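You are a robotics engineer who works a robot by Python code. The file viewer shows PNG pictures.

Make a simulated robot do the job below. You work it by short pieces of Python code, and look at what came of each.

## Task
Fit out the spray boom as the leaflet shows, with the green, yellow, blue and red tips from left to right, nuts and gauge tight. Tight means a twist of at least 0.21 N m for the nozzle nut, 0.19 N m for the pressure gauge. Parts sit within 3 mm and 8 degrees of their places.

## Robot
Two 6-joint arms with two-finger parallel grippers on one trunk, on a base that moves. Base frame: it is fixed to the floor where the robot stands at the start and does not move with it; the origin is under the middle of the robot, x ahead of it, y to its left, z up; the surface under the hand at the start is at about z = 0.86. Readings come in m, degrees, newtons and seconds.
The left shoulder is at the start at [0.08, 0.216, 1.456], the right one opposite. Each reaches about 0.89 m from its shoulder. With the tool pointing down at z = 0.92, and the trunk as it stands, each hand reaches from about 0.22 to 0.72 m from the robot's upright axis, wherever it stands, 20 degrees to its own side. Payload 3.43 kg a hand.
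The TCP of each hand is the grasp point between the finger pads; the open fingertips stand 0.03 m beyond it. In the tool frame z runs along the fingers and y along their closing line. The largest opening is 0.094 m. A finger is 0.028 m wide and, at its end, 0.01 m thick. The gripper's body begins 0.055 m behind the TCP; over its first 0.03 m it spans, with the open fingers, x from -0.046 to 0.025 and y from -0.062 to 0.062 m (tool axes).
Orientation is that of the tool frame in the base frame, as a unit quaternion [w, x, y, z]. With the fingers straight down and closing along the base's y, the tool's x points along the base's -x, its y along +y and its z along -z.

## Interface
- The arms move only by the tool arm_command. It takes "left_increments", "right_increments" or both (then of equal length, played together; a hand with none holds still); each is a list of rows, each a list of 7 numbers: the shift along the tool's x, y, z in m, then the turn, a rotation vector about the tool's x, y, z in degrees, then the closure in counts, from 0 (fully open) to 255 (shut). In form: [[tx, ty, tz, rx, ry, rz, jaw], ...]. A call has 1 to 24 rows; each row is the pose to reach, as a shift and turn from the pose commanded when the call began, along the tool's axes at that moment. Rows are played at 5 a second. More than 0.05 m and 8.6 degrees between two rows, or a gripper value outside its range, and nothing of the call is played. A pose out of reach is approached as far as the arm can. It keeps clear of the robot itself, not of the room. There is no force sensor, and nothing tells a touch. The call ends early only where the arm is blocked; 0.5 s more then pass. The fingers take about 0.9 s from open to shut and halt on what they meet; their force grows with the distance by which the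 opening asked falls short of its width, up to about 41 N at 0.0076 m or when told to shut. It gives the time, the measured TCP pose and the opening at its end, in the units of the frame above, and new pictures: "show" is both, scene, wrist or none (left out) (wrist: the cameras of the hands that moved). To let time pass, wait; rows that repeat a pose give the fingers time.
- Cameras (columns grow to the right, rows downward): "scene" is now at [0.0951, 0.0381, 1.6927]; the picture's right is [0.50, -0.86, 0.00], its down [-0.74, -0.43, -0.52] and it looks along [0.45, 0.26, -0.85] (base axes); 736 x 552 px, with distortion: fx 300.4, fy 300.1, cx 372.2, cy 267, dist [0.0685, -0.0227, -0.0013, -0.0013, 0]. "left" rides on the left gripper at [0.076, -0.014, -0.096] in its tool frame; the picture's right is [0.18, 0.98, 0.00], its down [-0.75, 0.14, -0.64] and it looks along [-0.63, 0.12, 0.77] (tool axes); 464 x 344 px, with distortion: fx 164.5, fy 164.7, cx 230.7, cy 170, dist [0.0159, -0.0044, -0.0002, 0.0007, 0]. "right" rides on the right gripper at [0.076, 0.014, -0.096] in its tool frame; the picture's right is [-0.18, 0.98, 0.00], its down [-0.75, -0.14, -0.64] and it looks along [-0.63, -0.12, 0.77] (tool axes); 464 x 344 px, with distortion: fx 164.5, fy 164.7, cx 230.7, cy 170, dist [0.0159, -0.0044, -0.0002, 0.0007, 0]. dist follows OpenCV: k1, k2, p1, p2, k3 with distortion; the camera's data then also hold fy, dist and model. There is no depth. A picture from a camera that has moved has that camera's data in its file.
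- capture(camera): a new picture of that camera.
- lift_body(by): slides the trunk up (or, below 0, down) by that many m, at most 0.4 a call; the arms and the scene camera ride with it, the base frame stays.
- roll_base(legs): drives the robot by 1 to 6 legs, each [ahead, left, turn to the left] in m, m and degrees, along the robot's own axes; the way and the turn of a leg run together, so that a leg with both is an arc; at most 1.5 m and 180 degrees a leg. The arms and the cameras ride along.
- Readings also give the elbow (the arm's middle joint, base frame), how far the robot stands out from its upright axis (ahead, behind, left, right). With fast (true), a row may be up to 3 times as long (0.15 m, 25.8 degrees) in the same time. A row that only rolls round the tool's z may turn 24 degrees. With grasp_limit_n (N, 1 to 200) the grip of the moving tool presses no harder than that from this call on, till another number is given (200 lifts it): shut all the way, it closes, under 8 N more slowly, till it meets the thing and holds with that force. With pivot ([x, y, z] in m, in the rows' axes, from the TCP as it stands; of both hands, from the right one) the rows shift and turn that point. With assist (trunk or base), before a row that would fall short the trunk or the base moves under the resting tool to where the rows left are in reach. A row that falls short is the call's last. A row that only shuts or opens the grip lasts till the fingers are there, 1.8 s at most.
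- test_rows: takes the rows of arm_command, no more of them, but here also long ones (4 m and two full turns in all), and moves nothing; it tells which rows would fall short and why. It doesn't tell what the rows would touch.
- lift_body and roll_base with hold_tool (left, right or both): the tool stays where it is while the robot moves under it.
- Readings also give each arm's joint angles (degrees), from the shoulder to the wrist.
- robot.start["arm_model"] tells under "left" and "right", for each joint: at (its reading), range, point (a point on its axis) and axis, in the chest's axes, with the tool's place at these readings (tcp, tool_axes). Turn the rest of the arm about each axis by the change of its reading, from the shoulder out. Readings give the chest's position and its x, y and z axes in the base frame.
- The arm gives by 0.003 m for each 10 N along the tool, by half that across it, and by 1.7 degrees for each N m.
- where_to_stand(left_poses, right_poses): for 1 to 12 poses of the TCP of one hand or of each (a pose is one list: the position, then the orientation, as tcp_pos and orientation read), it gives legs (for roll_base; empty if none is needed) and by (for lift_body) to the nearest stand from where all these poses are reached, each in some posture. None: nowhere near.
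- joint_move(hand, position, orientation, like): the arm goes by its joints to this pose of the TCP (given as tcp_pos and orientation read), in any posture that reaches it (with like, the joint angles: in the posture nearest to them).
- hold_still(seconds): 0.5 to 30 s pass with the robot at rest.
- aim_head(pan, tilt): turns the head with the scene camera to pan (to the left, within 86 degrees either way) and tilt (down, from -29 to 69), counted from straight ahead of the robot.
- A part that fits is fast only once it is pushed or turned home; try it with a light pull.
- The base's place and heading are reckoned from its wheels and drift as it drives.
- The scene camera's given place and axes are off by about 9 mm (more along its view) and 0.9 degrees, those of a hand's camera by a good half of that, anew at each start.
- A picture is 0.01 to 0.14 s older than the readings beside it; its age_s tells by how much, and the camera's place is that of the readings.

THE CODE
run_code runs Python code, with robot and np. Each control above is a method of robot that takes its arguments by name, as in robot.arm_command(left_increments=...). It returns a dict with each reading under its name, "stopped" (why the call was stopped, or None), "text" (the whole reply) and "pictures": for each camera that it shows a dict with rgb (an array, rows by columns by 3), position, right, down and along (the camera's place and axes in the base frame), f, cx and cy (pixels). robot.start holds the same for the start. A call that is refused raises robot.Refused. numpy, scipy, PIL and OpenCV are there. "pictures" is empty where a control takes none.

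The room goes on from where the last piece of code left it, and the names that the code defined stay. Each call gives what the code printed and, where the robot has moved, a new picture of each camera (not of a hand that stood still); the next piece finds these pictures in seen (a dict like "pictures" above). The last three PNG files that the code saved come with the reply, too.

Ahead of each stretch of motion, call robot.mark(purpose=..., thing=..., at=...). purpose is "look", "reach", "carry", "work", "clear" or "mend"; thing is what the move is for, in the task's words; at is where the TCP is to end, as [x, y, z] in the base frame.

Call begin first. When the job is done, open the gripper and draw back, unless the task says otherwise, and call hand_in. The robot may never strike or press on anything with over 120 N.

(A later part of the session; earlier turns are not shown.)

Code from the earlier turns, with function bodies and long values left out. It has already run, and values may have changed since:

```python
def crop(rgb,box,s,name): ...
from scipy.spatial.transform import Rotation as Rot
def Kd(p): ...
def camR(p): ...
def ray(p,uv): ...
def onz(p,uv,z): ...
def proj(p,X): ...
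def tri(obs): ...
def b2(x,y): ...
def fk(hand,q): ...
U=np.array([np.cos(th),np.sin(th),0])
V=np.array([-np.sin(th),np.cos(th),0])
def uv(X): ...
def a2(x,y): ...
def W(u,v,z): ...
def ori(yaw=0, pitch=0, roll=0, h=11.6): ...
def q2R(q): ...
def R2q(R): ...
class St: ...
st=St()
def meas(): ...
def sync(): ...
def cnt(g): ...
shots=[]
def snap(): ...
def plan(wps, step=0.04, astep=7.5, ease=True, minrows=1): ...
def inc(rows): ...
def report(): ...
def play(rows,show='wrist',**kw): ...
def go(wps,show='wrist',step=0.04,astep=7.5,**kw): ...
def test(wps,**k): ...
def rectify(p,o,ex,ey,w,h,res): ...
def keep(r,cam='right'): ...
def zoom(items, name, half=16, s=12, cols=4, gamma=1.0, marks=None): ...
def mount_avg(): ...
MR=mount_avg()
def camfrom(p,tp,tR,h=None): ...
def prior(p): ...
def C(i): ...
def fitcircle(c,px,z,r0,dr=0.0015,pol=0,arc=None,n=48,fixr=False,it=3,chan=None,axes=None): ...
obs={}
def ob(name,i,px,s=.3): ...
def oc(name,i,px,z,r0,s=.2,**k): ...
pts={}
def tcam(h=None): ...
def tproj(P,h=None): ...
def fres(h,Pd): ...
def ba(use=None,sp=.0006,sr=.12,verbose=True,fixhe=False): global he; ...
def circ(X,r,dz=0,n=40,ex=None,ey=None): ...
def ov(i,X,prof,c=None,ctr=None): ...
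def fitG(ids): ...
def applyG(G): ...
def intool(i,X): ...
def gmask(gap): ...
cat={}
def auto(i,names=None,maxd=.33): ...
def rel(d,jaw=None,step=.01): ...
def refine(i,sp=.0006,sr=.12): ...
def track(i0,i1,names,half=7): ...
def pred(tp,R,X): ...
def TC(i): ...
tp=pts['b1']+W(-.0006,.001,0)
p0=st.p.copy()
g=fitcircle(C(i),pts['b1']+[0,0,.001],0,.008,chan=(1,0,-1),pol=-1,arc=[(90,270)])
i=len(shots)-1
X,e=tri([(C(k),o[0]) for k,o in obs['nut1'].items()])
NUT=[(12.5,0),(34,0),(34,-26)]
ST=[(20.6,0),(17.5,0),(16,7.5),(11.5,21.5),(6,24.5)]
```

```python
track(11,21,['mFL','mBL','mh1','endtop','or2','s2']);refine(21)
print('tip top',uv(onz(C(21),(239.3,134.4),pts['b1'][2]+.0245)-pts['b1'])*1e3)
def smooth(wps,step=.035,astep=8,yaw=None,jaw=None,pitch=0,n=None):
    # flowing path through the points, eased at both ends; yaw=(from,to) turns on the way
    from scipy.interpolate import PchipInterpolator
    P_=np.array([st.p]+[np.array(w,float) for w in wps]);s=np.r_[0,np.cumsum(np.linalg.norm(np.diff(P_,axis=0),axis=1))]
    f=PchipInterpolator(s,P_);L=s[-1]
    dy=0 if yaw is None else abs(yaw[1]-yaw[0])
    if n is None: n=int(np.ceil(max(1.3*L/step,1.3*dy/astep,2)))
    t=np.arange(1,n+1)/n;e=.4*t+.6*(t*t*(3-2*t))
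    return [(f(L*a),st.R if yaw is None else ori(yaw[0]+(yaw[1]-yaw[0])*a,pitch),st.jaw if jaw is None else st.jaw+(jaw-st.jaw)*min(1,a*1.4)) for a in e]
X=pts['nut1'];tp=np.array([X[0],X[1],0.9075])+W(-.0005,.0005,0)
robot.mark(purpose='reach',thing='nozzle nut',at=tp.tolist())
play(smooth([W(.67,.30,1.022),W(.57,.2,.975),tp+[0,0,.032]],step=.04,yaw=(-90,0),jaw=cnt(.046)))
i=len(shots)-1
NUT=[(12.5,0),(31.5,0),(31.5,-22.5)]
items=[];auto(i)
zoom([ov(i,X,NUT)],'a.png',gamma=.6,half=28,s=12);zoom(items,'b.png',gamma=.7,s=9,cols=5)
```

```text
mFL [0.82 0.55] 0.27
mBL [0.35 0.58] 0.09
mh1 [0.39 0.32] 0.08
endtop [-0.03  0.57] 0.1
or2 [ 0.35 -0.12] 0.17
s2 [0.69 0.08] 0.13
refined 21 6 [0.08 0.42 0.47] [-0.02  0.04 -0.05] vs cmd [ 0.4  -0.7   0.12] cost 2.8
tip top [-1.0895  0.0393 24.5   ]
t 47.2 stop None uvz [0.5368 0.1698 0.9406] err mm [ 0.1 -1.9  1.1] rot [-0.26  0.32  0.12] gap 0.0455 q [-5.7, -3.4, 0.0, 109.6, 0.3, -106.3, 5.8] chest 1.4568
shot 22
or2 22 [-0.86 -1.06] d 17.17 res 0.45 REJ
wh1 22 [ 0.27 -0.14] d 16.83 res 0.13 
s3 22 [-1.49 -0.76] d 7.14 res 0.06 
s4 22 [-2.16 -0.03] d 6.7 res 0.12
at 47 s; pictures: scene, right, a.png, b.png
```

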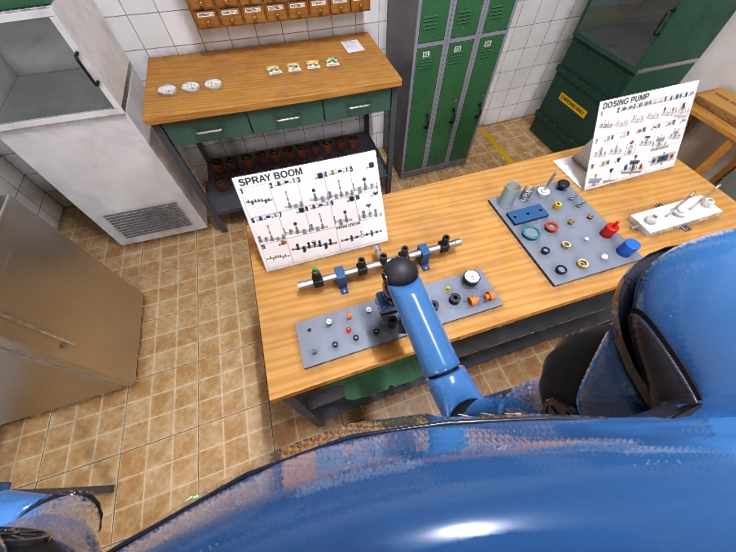

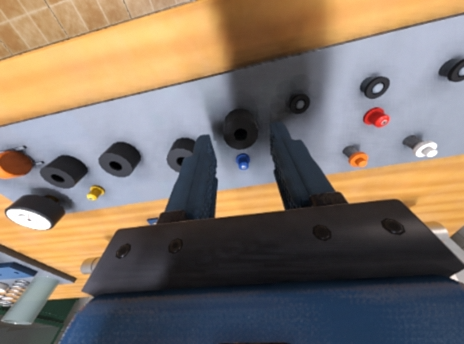

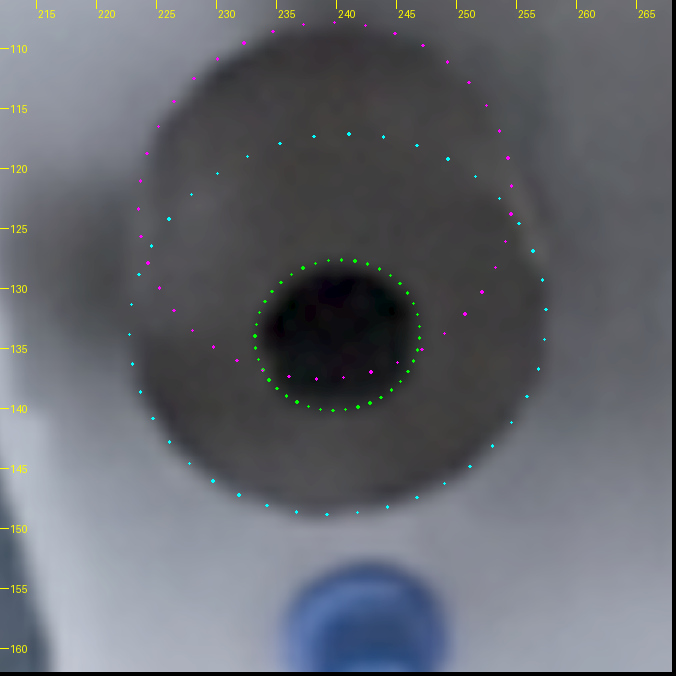

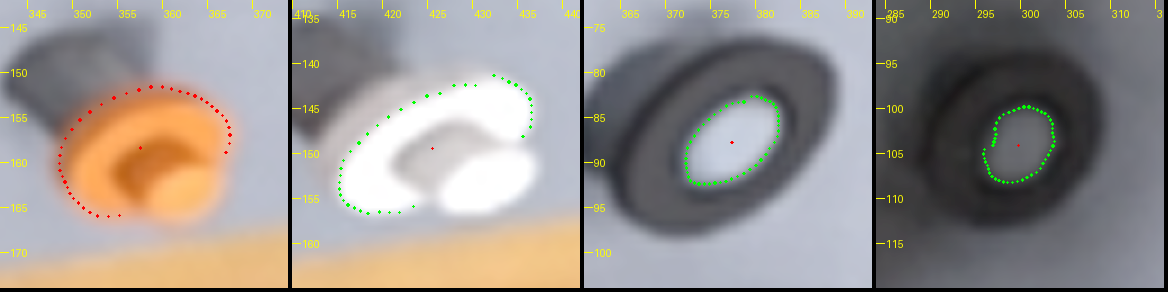

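```python
items=[]
for n in ('nut1','nut2','nut3','nut4'): cat[n]=dict(r0=.0059,pol=1,s=.25)
oc('nut1',22,pts['nut1'],0,.006,pol=1);
for n,px in [('nut2',(181,161)),('nut3',(115,165)),('nut4',(57,178))]: pts[n]=oc(n,22,px,pts['nut1'][2],.006,pol=1,dr=.0025)['X']
oc('nut2',3,(5,128),pts['nut1'][2],.006,pol=1,dr=.0025,s=.5)
ob('or2',22,proj(C(22),pts['or2'])[0]+[-.86,-1.06],.6)
zoom(items+[(22,(243,163)),(22,(381,121)),(22,(92,196)),(22,(28,218))],'a.png',gamma=.7,s=9,cols=5)
ba(verbose=21)
print(intool(22,pts['nut1'])*1e3)
```

```text
nut1 22 [240.18 134.39] d 12.12 res 0.09 [0.5375 0.1712 0.8927]
nut2 22 [182.37 161.43] d 12.34 res 0.08 [0.5566 0.1082 0.8927]
nut3 22 [115.15 165.51] d 11.72 res 0.09 [0.5486 0.0377 0.8927]
nut4 22 [ 57.29 178.02] d 11.86 res 0.16 [ 0.5526 -0.0352  0.8927]
nut2 3 [  5.68 129.13] d 11.49 res 0.18 [0.5565 0.1072 0.8927]
cost 110.7 dof 220 he mm [-5.48 -8.94  7.59] [0.37 0.28 0.61] deg [ 0.09  0.04 -0.01] [0.09 0.11 0.08] F [0.0135 0.0009 0.0299]
shot 21 [0.05 0.2  0.37] [-0.02  0.04 -0.07] vs cmd [ 0.4 -0.9  0. ] or2(-0.0,0.2) s2(-0.1,0.0) mFL(0.0,-0.1) mBL(0.0,0.0) mh1(0.1,0.1) endtop(0.0,-0.1)
shot 22 [-0.01  0.25  0.12] [ 0.02 -0.   -0.03] vs cmd [ 0.1 -0.6  1.3] wh1(-0.1,-0.0) or2(0.4,0.7) s3(0.0,0.0) s4(-0.0,0.0) nut1(-0.0,-0.0) nut2(-0.0,0.0)
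wh1 [0.5888 0.3464 0.8914] [0.28 0.34 0.71]
or2 [0.59   0.2867 0.8902] [0.27 0.32 0.72]
s2 [0.5209 0.3451 0.8853] [0.33 0.38 0.78]
s3 [0.5222 0.2853 0.8847] [0.31 0.36 0.76]
s4 [0.5234 0.2254 0.8847] [0.38 0.45 0.83]
mFL [0.4848 0.4391 0.8695] [0.52 0.38 0.9 ]
mBL [0.6204 0.4415 0.8723] [0.28 0.29 0.72]
mh1 [0.5877 0.406  0.8715] [0.29 0.3  0.74]
endtop [0.7311 0.4087 0.9096] [ 0.68  0.77 14.85]
nut1 [0.5369 0.1715 0.8939] [0.41 0.48 0.8 ]
nut2 [0.5557 0.1091 0.8941] [0.71 0.75 1.04]
[-0.3124  0.1502 46.9335]
at 47 s; pictures: a.png
```

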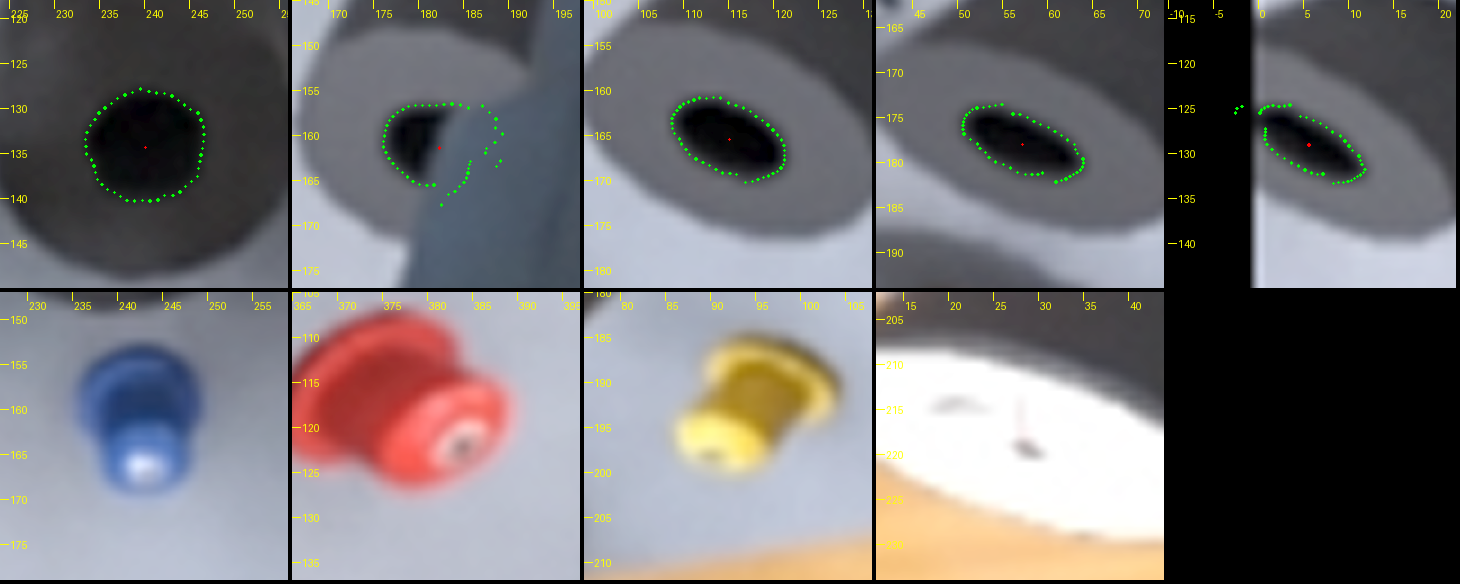

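```python
ob('blue',22,(243.0,166.6),.3);ob('red',22,(383.8,122.2),.3);ob('yellow',22,(90.2,198.2),.4);ob('gauge',22,(28.8,219.6),.4)
pts['yellow']=onz(C(22),(90.2,198.2),.8885)
go([rel([-.3,.1,26],step=.013),rel([-.3,.1,34]),(None,None,None),(None,None,255)],grasp_limit_n=14)
i=len(shots)-1
items=[];auto(i,['s3','s4','nut3','nut4']);refine(i)
zt=intool(i,pts['nut1'])[2];f=fitcircle(TC(i),intool(i,pts['nut1']),0,.006,pol=1);heldn=f['X'];print('nut in tool',intool(i,pts['nut1'])*1e3,heldn*1e3,f['r'])
tp=pts['b1']+W(-.0006,.0008,0);tp[2]=1.027
robot.mark(purpose='carry',thing='nozzle nut',at=[tp[0],tp[1],.99])
p0=st.p.copy()
rows=plan([(p0+[0,0,.012],None,None,.012)]);sp_=st.p;st.p=rows[-1][0]
rows+=smooth([p0+[0,0,.06],W(.60,.23,1.02),tp+W(-.03,-.025,.016),tp+[0,0,.008],tp],step=.04,astep=14,yaw=(0,186));st.p=sp_
print(len(rows));print(robot.test_rows(right_increments=inc(rows))['text'])
```

```text
t 49.9 stop None uvz [0.536  0.1701 0.9071] err mm [-0.9 -1.7  1.6] rot [ 0.02 -0.23  0.12] gap 0.031 q [-5.9, -4.2, 0.0, 104.3, 0.0, -99.9, 6.1] chest 1.4568
shot 23
s3 23 [-2.14  0.68] d 7.22 res 0.09 
s4 23 [-1.32  0.62] d 6.94 res 0.08 
nut3 23 [-0.69  1.03] d 12.09 res 0.07 
refined 23 3 [-0.42  0.76 -0.1 ] [ 0.14  0.04 -0.05] vs cmd [-0.27 -0.79  1.13] cost 4.1
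nut in tool [-0.1521  0.4782 12.76  ] [-0.291  -0.0452 12.76  ] 0.006118381702571947
19
right hand would fall short: row 7, 8, 9, 10, 11, 12, 13, 14, 18, 19 (row 7: joint 5 at its end (1 is at the shoulder); short by 0.005 m and 2.0 degrees; another posture of the arm reaches the last pose; with assist the robot looks for a place from which the rows are in reach)
at 50 s; pictures: scene, right
```

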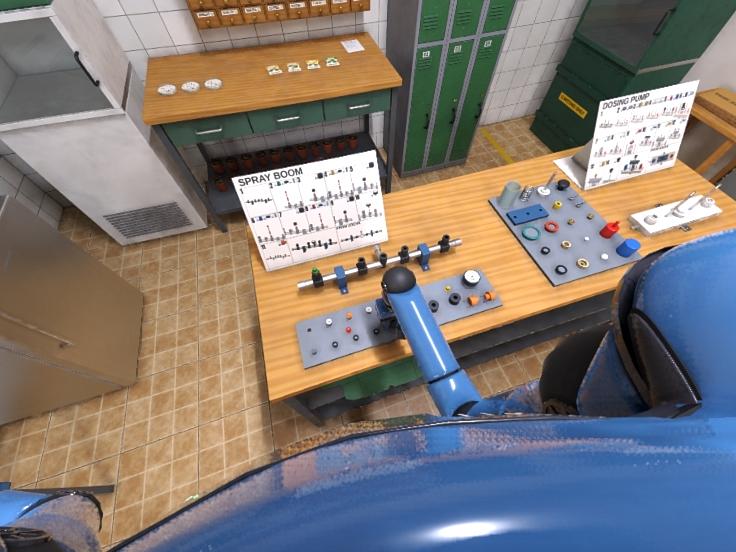

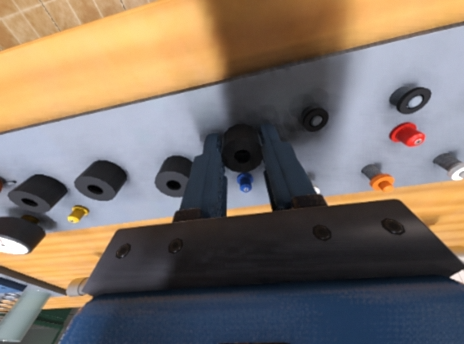

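```python
SH=None
def shoulder():
    c=np.array(st.r['chest position'],float);return np.array([0.0539,0.3708,c[2]])+U*0.0797-V*0.2158
l1=np.hypot(np.hypot(.2736-.0797,-.1379+.2158),.2984);l2=np.hypot(np.hypot(.5671-.2736,-.02+.1379),.047)
f0=np.degrees(np.arctan2(.047,np.hypot(.5671-.2736,-.02+.1379)))
def jdown(p,yaw=0):
    d=np.array(p)+[0,0,.205]-shoulder();r=np.hypot(d[0],d[1]);D=np.hypot(r,d[2])
    c=(D*D+l2*l2-l1*l1)/(2*D*l2)
    if c>1: return np.nan,np.nan
    fa=np.degrees(np.arctan2(d[2],r)+np.arccos(c));j1=-np.degrees(np.arctan2(d@V,d@U))
    return 105.09+fa-f0,-j1-yaw
print(jdown(st.p),jdown(shots[21]['cp'],-90),jdown(shots[3]['cp']))
for r_ in np.arange(.32,.62,.02):
    zs=[z for z in np.arange(.86,1.2,.002) if jdown(shoulder()*[1,1,0]+U*r_+[0,0,z])[0]<113.5];print(round(r_,2),round(min(zs),3),round(max(zs),3))
def inc(rows):
    out=[];prev=np.zeros(3)
    for p,R,j in rows:
        rv=Rot.from_matrix(st.R.T@R).as_rotvec(degrees=True);a=np.linalg.norm(rv)
        if a>1e-6:
            rv=min([rv/a*(a+k*360) for k in (-1,0,1)],key=lambda x:np.linalg.norm(x-prev))
        prev=rv;out.append([*map(float,st.R.T@(p-st.p)),*map(float,rv),float(round(j))])
    return out
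def chain(*makers):
    sv=(st.p,st.R,st.jaw);rows=[]
    for m in makers:
        rows+=m();st.p,st.R,st.jaw=rows[-1]
    st.p,st.R,st.jaw=sv;return rows
rows=chain(lambda:plan([(p0+[0,0,.012],None,None,.012)]),lambda:smooth([p0+W(.005,.005,.045),W(.61,.24,.985),W(.675,.305,1.028),tp+[0,0,.006],tp],step=.04,astep=14,yaw=(0,186)))
print([round(jdown(r[0])[0],1) for r in rows]);print(robot.test_rows(right_increments=inc(rows))['text'])
```

```text
(np.float64(99.82478142150086), np.float64(6.096299240298524)) (np.float64(105.81639952922237), np.float64(112.65146827196071)) (np.float64(110.83409615385888), np.float64(35.272337797848245))
0.32 0.86 0.98
0.34 0.86 0.98
0.36 0.86 0.984
0.38 0.86 0.986
0.4 0.86 0.992
0.42 0.86 0.998
0.44 0.86 1.004
0.46 0.86 1.014
0.48 0.86 1.024
0.5 0.86 1.036
0.52 0.86 1.048
0.54 0.86 1.064
0.56 0.86 1.082
0.58 0.89 1.104
0.6 0.924 1.128
[np.float64(102.0), np.float64(103.7), np.float64(105.9), np.float64(107.9), np.float64(109.2), np.float64(110.2), np.float64(110.8), np.float64(111.1), np.float64(111.3), np.float64(112.0), np.float64(112.7), np.float64(113.3), np.float64(113.2), np.float64(112.4), np.float64(110.7), np.float64(108.8), np.float64(107.3), np.float64(106.7), np.float64(105.7)]
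every row is in reach
at 50 s; pictures: scene
```

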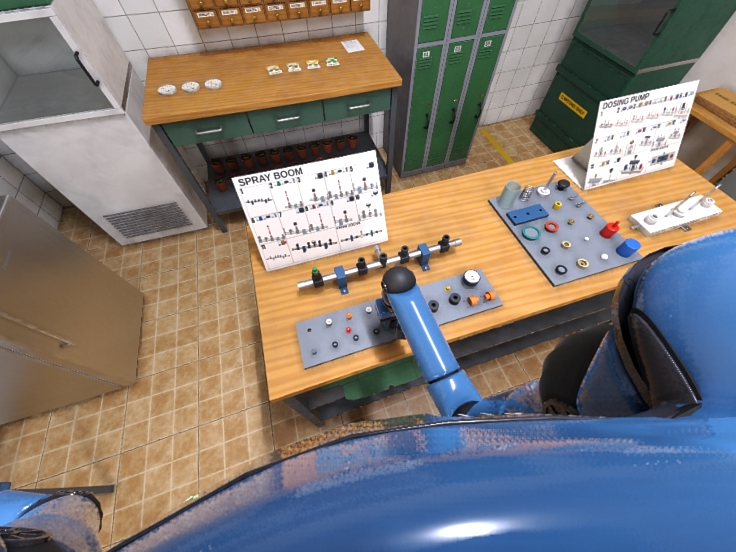

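```python
play(rows,fast=True)
i=len(shots)-1
items=[];auto(i)
zoom(items,'b.png',gamma=.7,s=9,cols=5)
crop((255*(shots[i]['rgb']/255)**.7).astype(np.uint8),(140,40,464,230),4.8,'a.png')
```

```text
t 54.2 stop None uvz [0.7191 0.3493 1.0275] err mm [ 0.1 -0.5  0.5] rot [ 0.11  0.02 -0.01] gap 0.031 q [-22.6, 34.7, 0.0, 71.4, 0.0, -106.1, -163.5] chest 1.4567
shot 24
b1 24 [0.6  1.29] d 14.08 res 0.06 REJ
b2 24 [ 1.3  -0.91] d 12.02 res 0.12 
wh1 24 [-0.06 -0.1 ] d 16.5 res 0.15
at 54 s; pictures: scene, right, b.png, a.png
```

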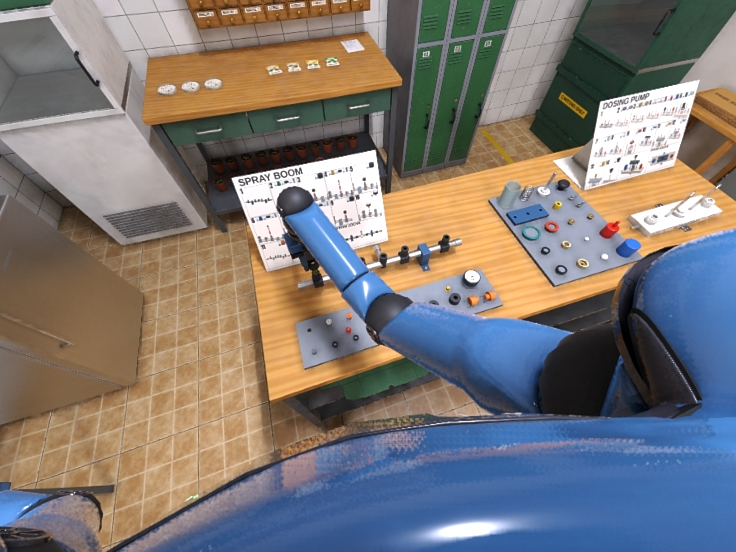

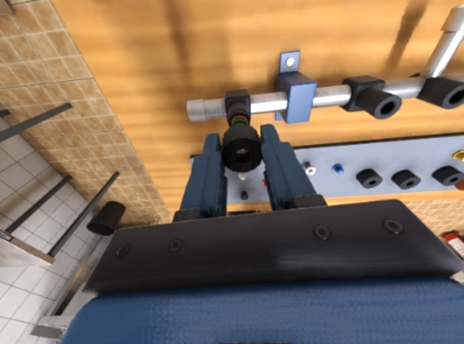

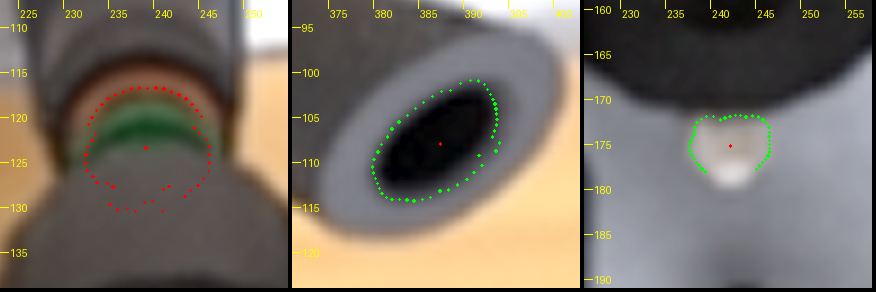

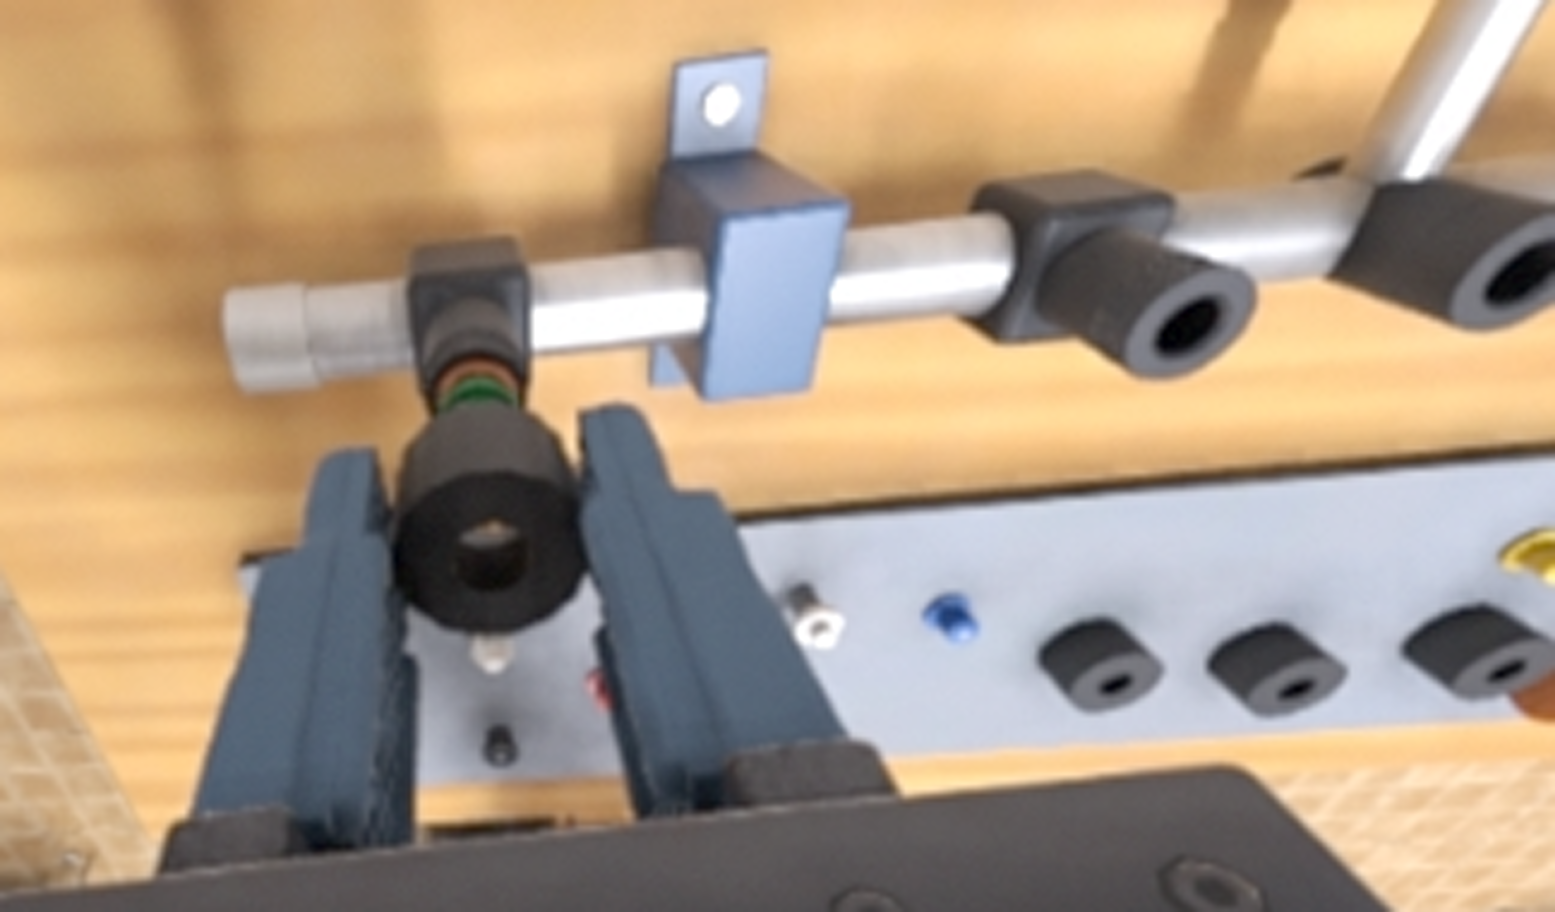

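```python
del cat['b1'];del obs['wh1'][24]
items=[]
oc('sc1b',24,(289.8,61.2),.8665,.0042,pol=-1,s=.3);oc('sc1b',7,(263,133),.8665,.0042,pol=-1,s=.3);pts['sc1b']=onz(C(24),obs['sc1b'][24][0],.8665)
for k in (8,9): obs['sc1b'].pop(k,None)
oc('g',24,(456.5,95),pts['g'][2],.0056,pol=1,s=.5,dr=.0025)
for n,px in [('nut2',(372,181.8)),('nut3',(409.7,182.7)),('nut4',(453.5,179.3))]: oc(n,24,px,pts['nut1'][2],.006,pol=1,dr=.002,s=.35)
oc('b2',21,(255,208.5),pts['b2'][2],.0056,pol=1,s=.4,dr=.002,arc=[(50,310)])
zoom(items+[(24,(340,170)),(24,(292,85)),(24,(315,83)),(24,(298,121))],'a.png',gamma=.7,s=9,cols=5)
ba(verbose=24)
print('b1',intool(24,pts['b1'])*1e3,'nut',heldn*1e3,fitcircle(TC(24),heldn,0,.0157,pol=1,arc=[(-60,60)],fixr=True)['X']*1e3)
g=fitcircle(C(24),pts['b1']+[0,0,.001],0,.008,chan=(1,0,-1),pol=-1,arc=[(100,260)]);print('flange',intool(24,g['X'])*1e3,g['r'],uv(g['X']-pts['b1'])*1e3)
o=ov(24,pts['b1'],[(20.6,0),(17.5,0),(16,7.5)],ctr=(240,140));o[2].extend([(tproj(circ(heldn,.0157,dz)),(255,255,0)) for dz in (0,.0225)])
zoom([o],'b.png',gamma=.5,half=36,s=12)
```

```text
sc1b 24 [289.9   61.38] d 8.84 res 0.08 [0.7548 0.2795 0.8665]
sc1b 7 [263.07 133.05] d 8.22 res 0.06 [0.7543 0.2798 0.8665]
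g 24 [457.91  96.65] d 13.47 res 0.11 [0.7238 0.1385 0.947 ]
nut2 24 [371.93 182.13] d 10.62 res 0.15 [0.5559 0.109  0.8939]
nut3 24 [409.49 183.31] d 11.13 res 0.23 [0.5475 0.0396 0.8939]
nut4 24 [453.47 179.52] d 11.02 res 0.25 [ 0.5515 -0.0327  0.8939]
b2 21 [255.43 208.78] d 19.1 res 0.44 [0.7228 0.2053 0.9576]
cost 124.1 dof 238 he mm [-5.47 -9.    7.75] [0.34 0.24 0.6 ] deg [ 0.08  0.   -0.03] [0.07 0.09 0.08] F [0.0134 0.0008 0.0299]
shot 24 [-0.12  0.22 -0.08] [-0.03  0.05  0.02] vs cmd [-0.2 -1.   0.4] b2(-0.0,0.0) g(-0.3,-0.1) sc1b(-0.0,-0.0) nut2(-0.0,0.0) nut3(0.2,0.1) nut4(0.0,0.0)
b2 [0.7223 0.2092 0.9574] [0.42 0.52 0.82]
g [0.7238 0.139  0.9469] [0.6  0.92 1.04]
sc1b [0.7545 0.2798 0.8667] [0.48 0.96 2.39]
nut2 [0.5558 0.1091 0.8942] [0.54 0.53 0.86]
nut3 [0.5476 0.0398 0.8946] [0.73 0.85 0.98]
nut4 [ 0.5516 -0.0326  0.8944] [0.8  1.17 1.03]
b1 [ 1.0738  0.1512 71.1786] nut [-0.291  -0.0452 12.76  ] [ 0.0021 -0.0482 12.76  ]
flange [-0.5879 -0.0265 70.1783] 0.009310009150520642 [-1.6713  0.0023  1.    ]
at 54 s; pictures: a.png, b.png
```

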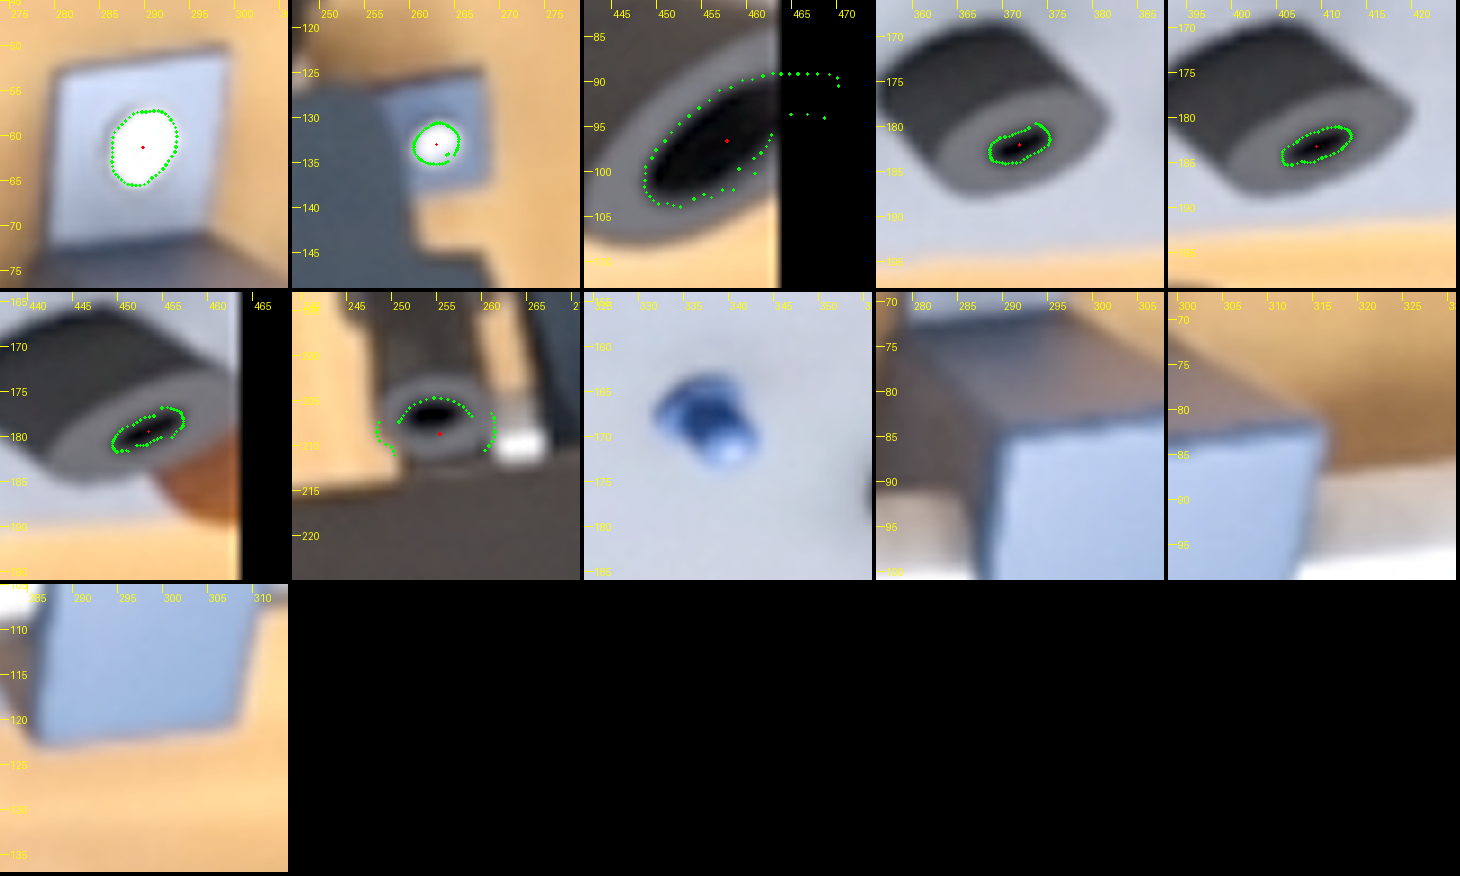

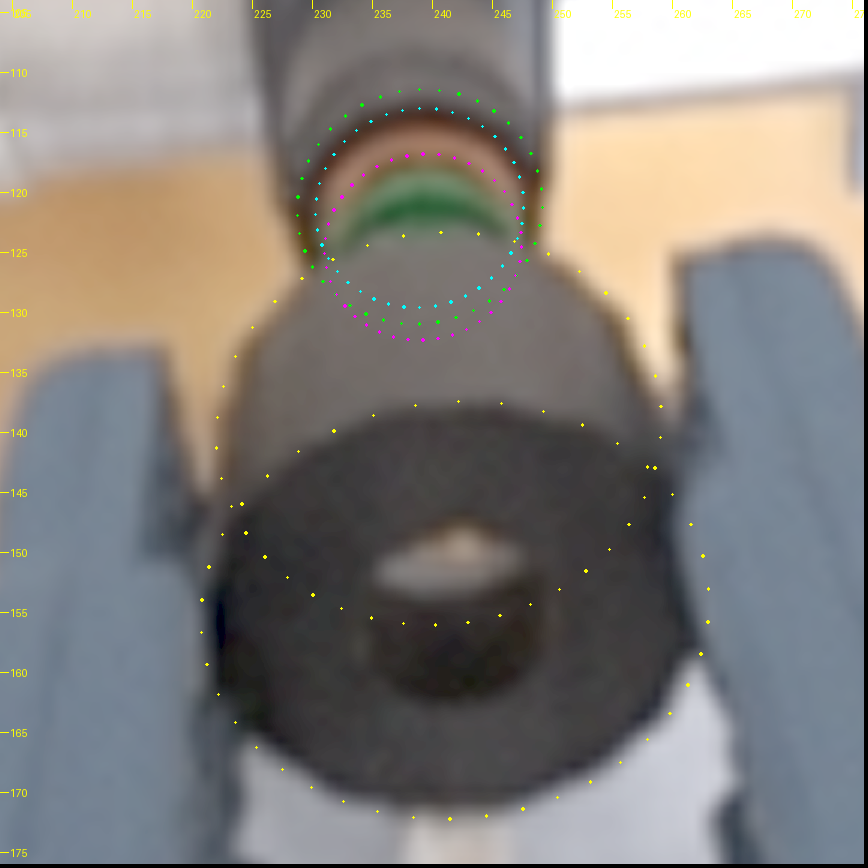

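```python
ob('b2',21,(254.4,207.0),.35);ob('blue',24,(340.5,172.0),.4)
go([rel([.7,.2,12],step=.012),rel([.7,.2,28],step=.008),rel([.7,.2,38],step=.0025)])
i=len(shots)-1
def ref24(i,i0=24,names=('sc1b','b2','nut2','nut3','blue')):
    track(i0,i,names);refine(i)
ref24(i);print('b1',intool(i,pts['b1'])*1e3)
zoom([(24,(240,145)),(i,(240,145))],'a.png',gamma=.5,half=32,s=11)
```

```text
t 56.0 stop None uvz [0.7194 0.3475 0.9896] err mm [-0.3 -2.1  0.6] rot [0.11 0.02 0.11] gap 0.031 q [-22.5, 34.0, 0.0, 65.9, 0.1, -99.9, -163.5] chest 1.4567
shot 25
sc1b [-0.03 -0.02] 0.13
b2 [-0.61 -0.47] 0.11
nut2 [ 0.27 -1.16] 0.38
nut3 [-0.62 -0.63] 0.1
blue [-0.67  0.15] 0.13
refined 25 5 [0.09 0.22 0.46] [-0.11  0.01 -0.03] vs cmd [-0.49 -1.55  1.2 ] cost 18.9
b1 [ 0.7036 -0.6212 33.9867]
at 56 s; pictures: scene, right, a.png
```

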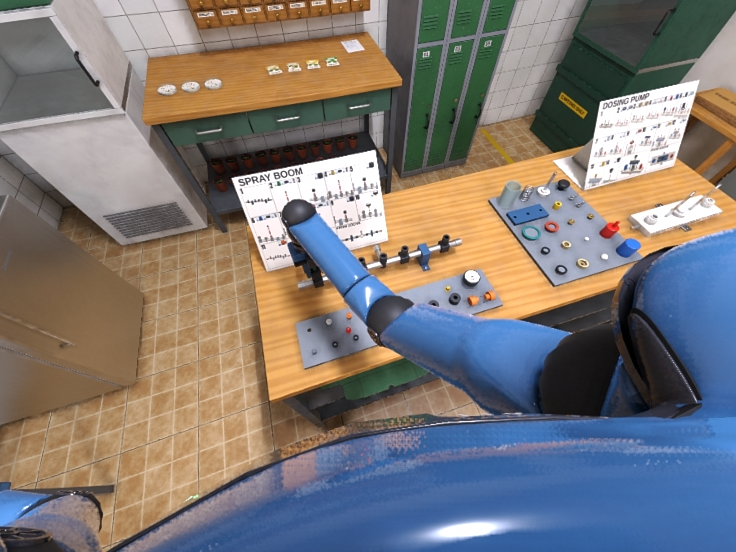

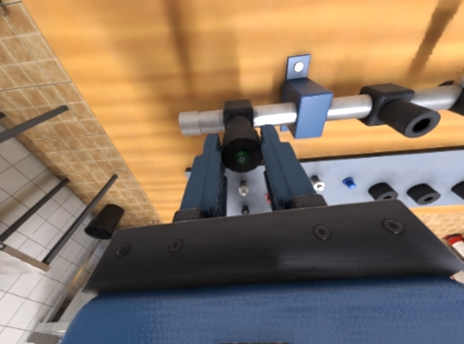

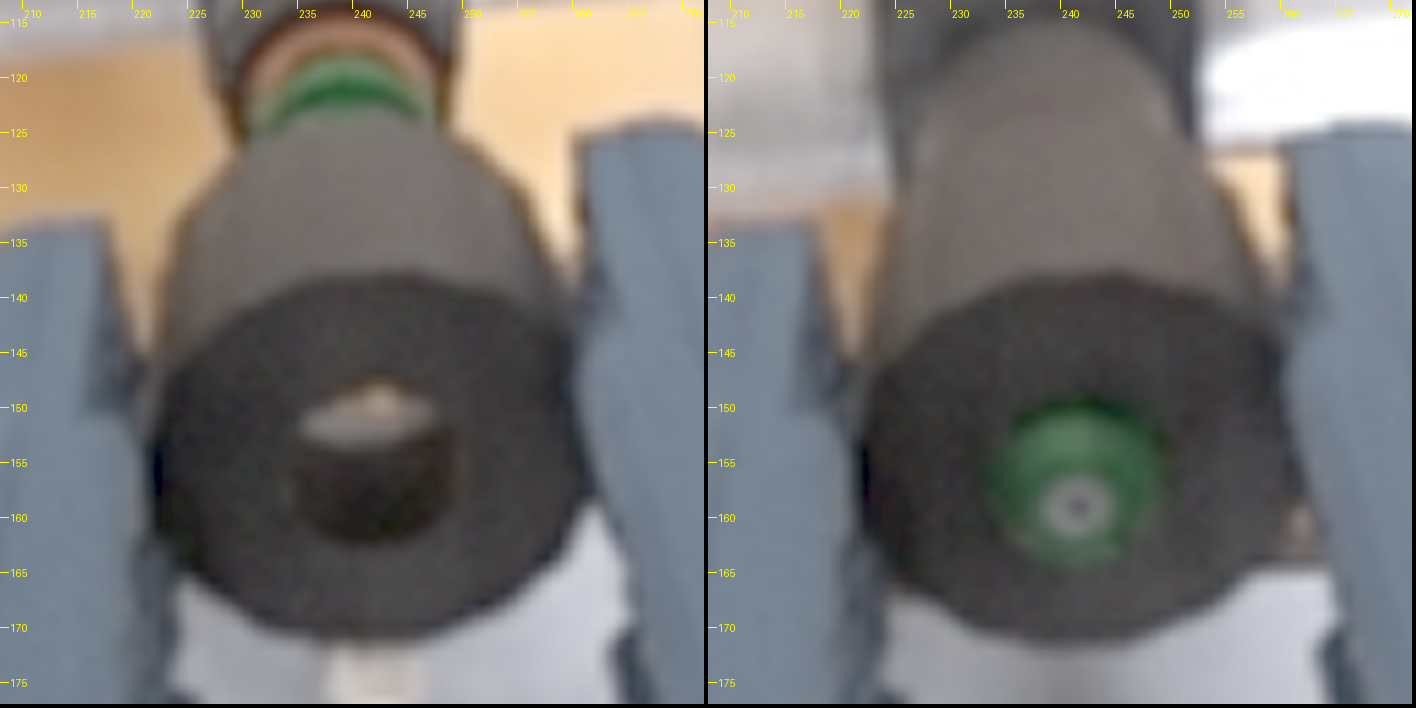

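```python
def turn(deg,dz,per=15,dxy=(0,0),jaw=None):
    n=int(np.ceil(abs(deg)/per));d=W(dxy[0],dxy[1],-dz)*1e-3
    return [(st.p+d*k/n,st.R@Rot.from_euler('z',deg*k/n,degrees=True).as_matrix(),st.jaw if jaw is None else jaw) for k in range(1,n+1)]
def tipz(i,px):
    o,v=ray(TC(i),px);t=-(o[:2]@v[:2])/(v[:2]@v[:2]);return (o+t*v)*1e3
print(tipz(25,(241.6,159.0)))
robot.mark(purpose='work',thing='nozzle nut',at=(st.p-[0,0,.005]).tolist())
play(chain(lambda:turn(30,3,per=10,dxy=(.2,.4)),lambda:turn(60,.3)),fast=True)
i=len(shots)-1
zoom([(25,(240,145)),(i,(240,145))],'a.png',gamma=.5,half=32,s=11)
```

```text
[ 0.0268 -0.3558  8.9941]
t 57.9 stop None uvz [0.7201 0.3485 0.9864] err mm [ 0.2 -1.6  0.7] rot [ 0.    0.   -0.13] gap 0.0309 q [-22.6, 34.2, 0.0, 65.1, 0.0, -99.2, -73.6] chest 1.4568
shot 26
at 58 s; pictures: scene, right, a.png
```

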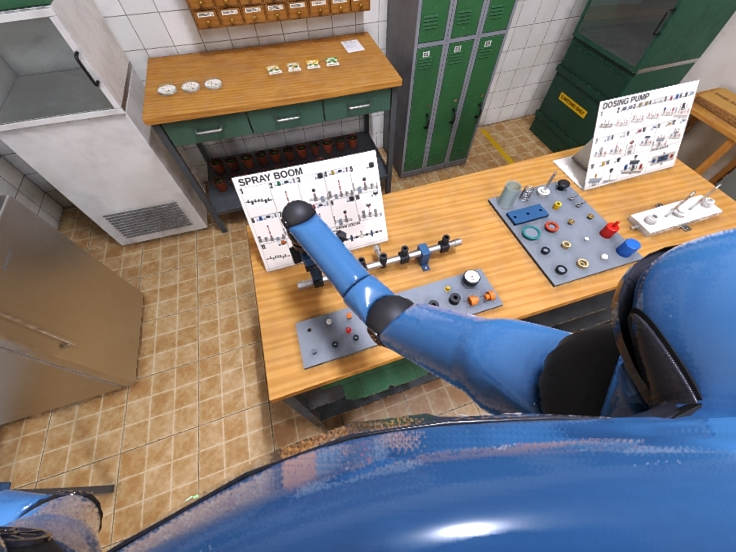

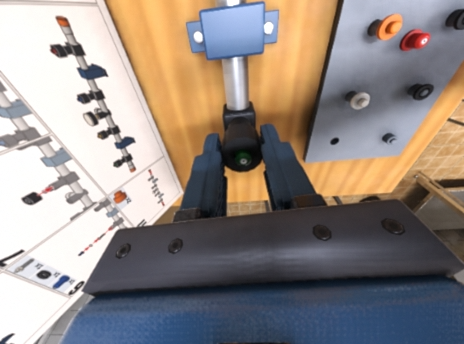

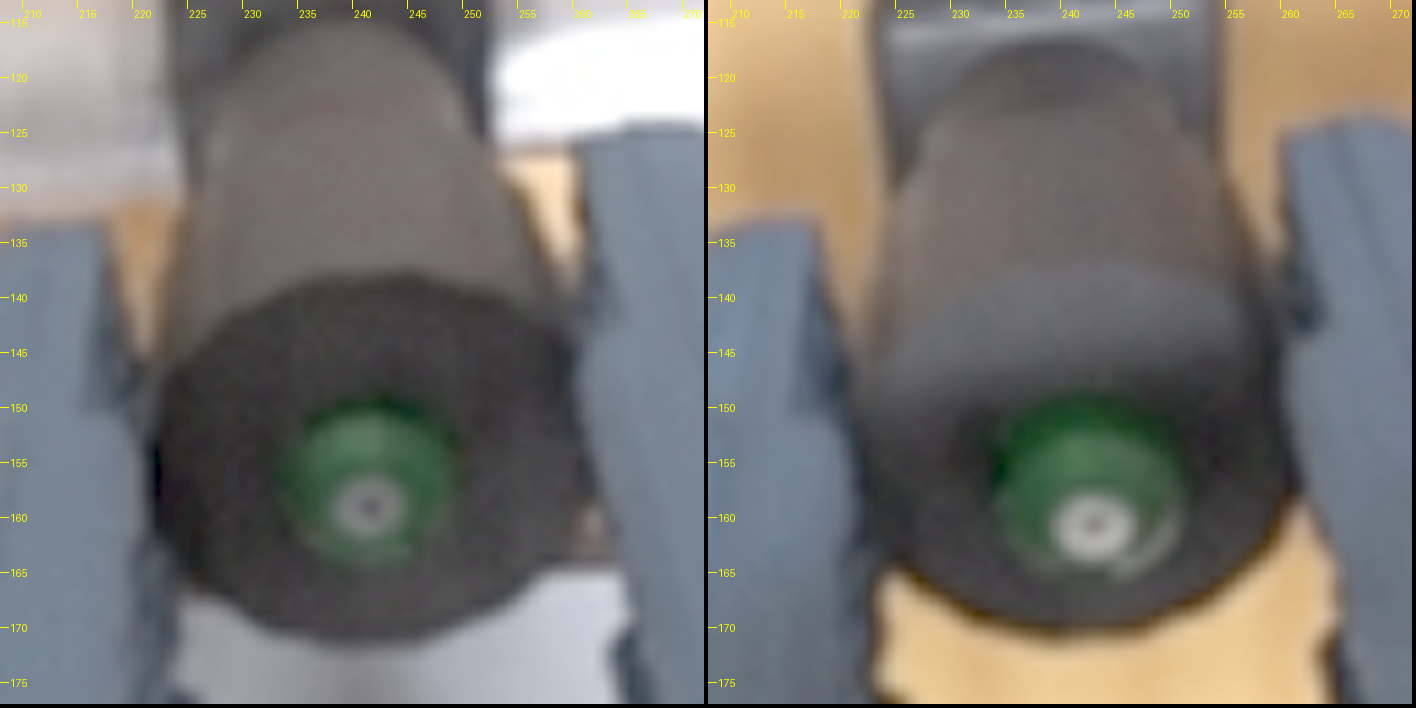

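```python
print(tipz(26,(243.0,160.7)))
play(chain(lambda:turn(30,2,per=15),lambda:turn(90,.6)),fast=True)
i=len(shots)-1
def tq(i):
    p=shots[i];R1=camR(p)@MR.T
    a=Rot.from_matrix(p['cR'].T@R1).as_rotvec(degrees=True)[2];b=Rot.from_matrix(p['cR'].T@p['tR']).as_rotvec(degrees=True)[2]
    print('twist lag deg: cam %.2f tcp %.2f'%(a,b),' j7 lag',round(p['q'][6]+p['q'][0]+np.degrees(np.arctan2(-p['cR'][:,0]@V,-p['cR'][:,0]@U)),2)%360,' dz mm',round((prior(p)[0]-p['cp'])[2]*1e3,2))
for k in range(i-3,i+1): tq(k)
zoom([(i-1,(240,145)),(i,(240,145))],'a.png',gamma=.5,half=32,s=11)
```

```text
[-0.0338  0.5391  6.7987]
t 60.0 stop None uvz [0.7202 0.3486 0.9859] err mm [ 0.3 -1.5  2.8] rot [ 0.1  -0.13 -0.23] gap 0.0309 q [-22.6, 34.3, 0.0, 64.6, -0.1, -99.0, 46.3] chest 1.4563
shot 27
twist lag deg: cam -0.01 tcp -0.01  j7 lag 359.9  dz mm 0.47
twist lag deg: cam 0.10 tcp 0.11  j7 lag 0.0  dz mm 0.74
twist lag deg: cam -0.04 tcp -0.13  j7 lag 359.8  dz mm 0.63
twist lag deg: cam -0.11 tcp -0.23  j7 lag 359.7  dz mm 2.7
at 60 s; pictures: scene, right, a.png
```

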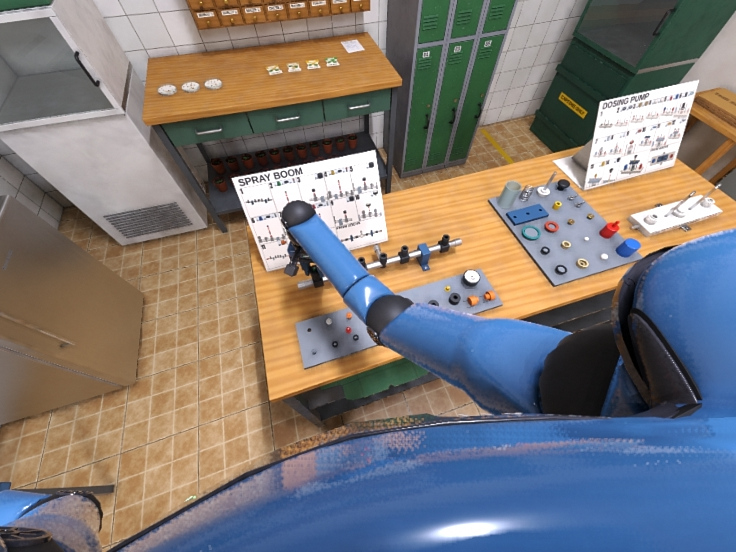

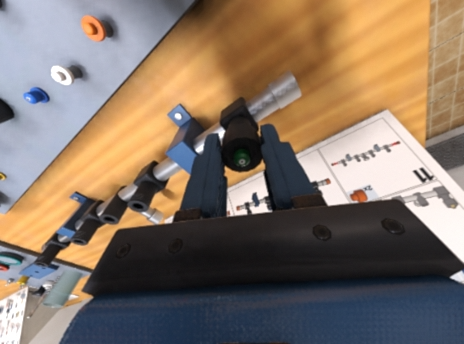

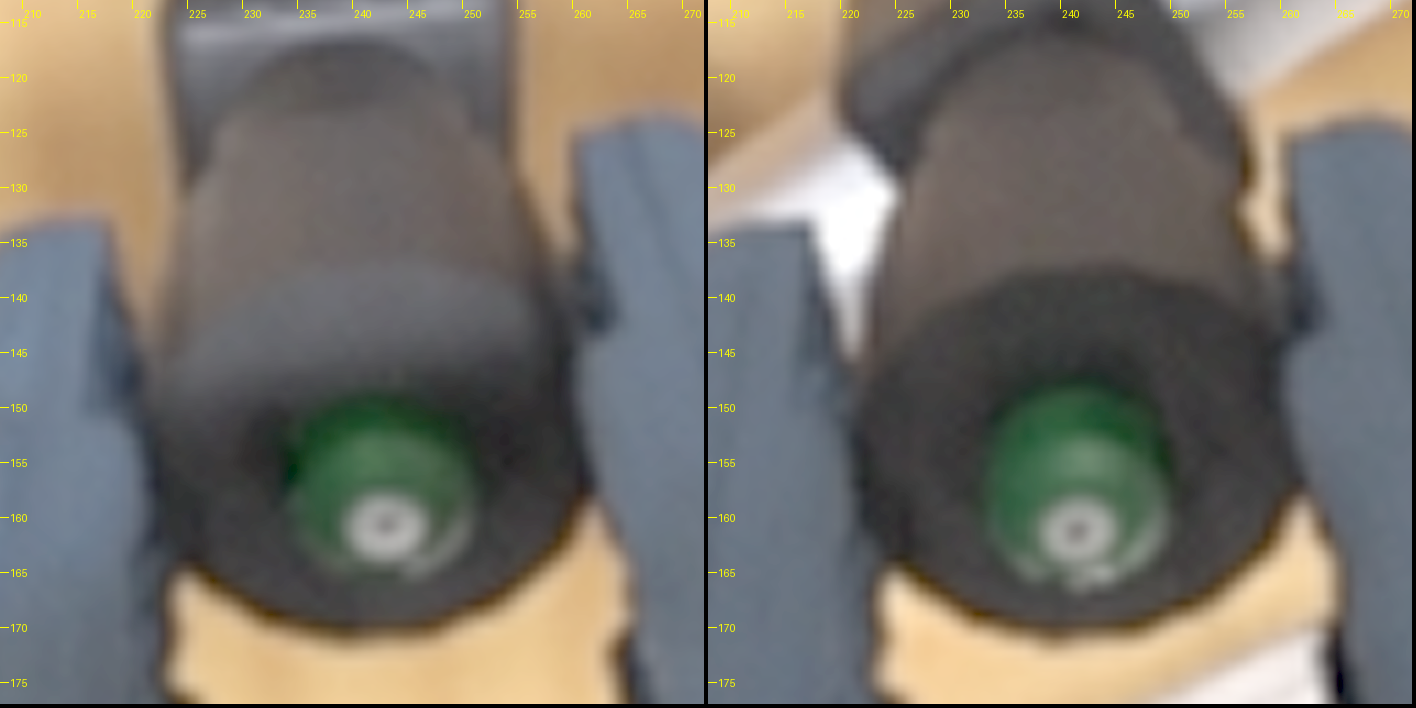

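```python
play(turn(120,0),fast=True)
i=len(shots)-1;tq(i)
zoom([(i-1,(240,145)),(i,(240,145))],'a.png',gamma=.5,half=32,s=11)
```

```text
t 62.0 stop None uvz [0.7205 0.3478 0.9853] err mm [ 0.5 -2.2  2.2] rot [ 0.09 -0.21  0.06] gap 0.0309 q [-22.5, 34.3, 0.0, 64.6, 0.0, -99.0, 166.6] chest 1.4563
shot 28
twist lag deg: cam 0.10 tcp 0.06  j7 lag 0.1  dz mm 2.94
at 62 s; pictures: scene, right, a.png
```

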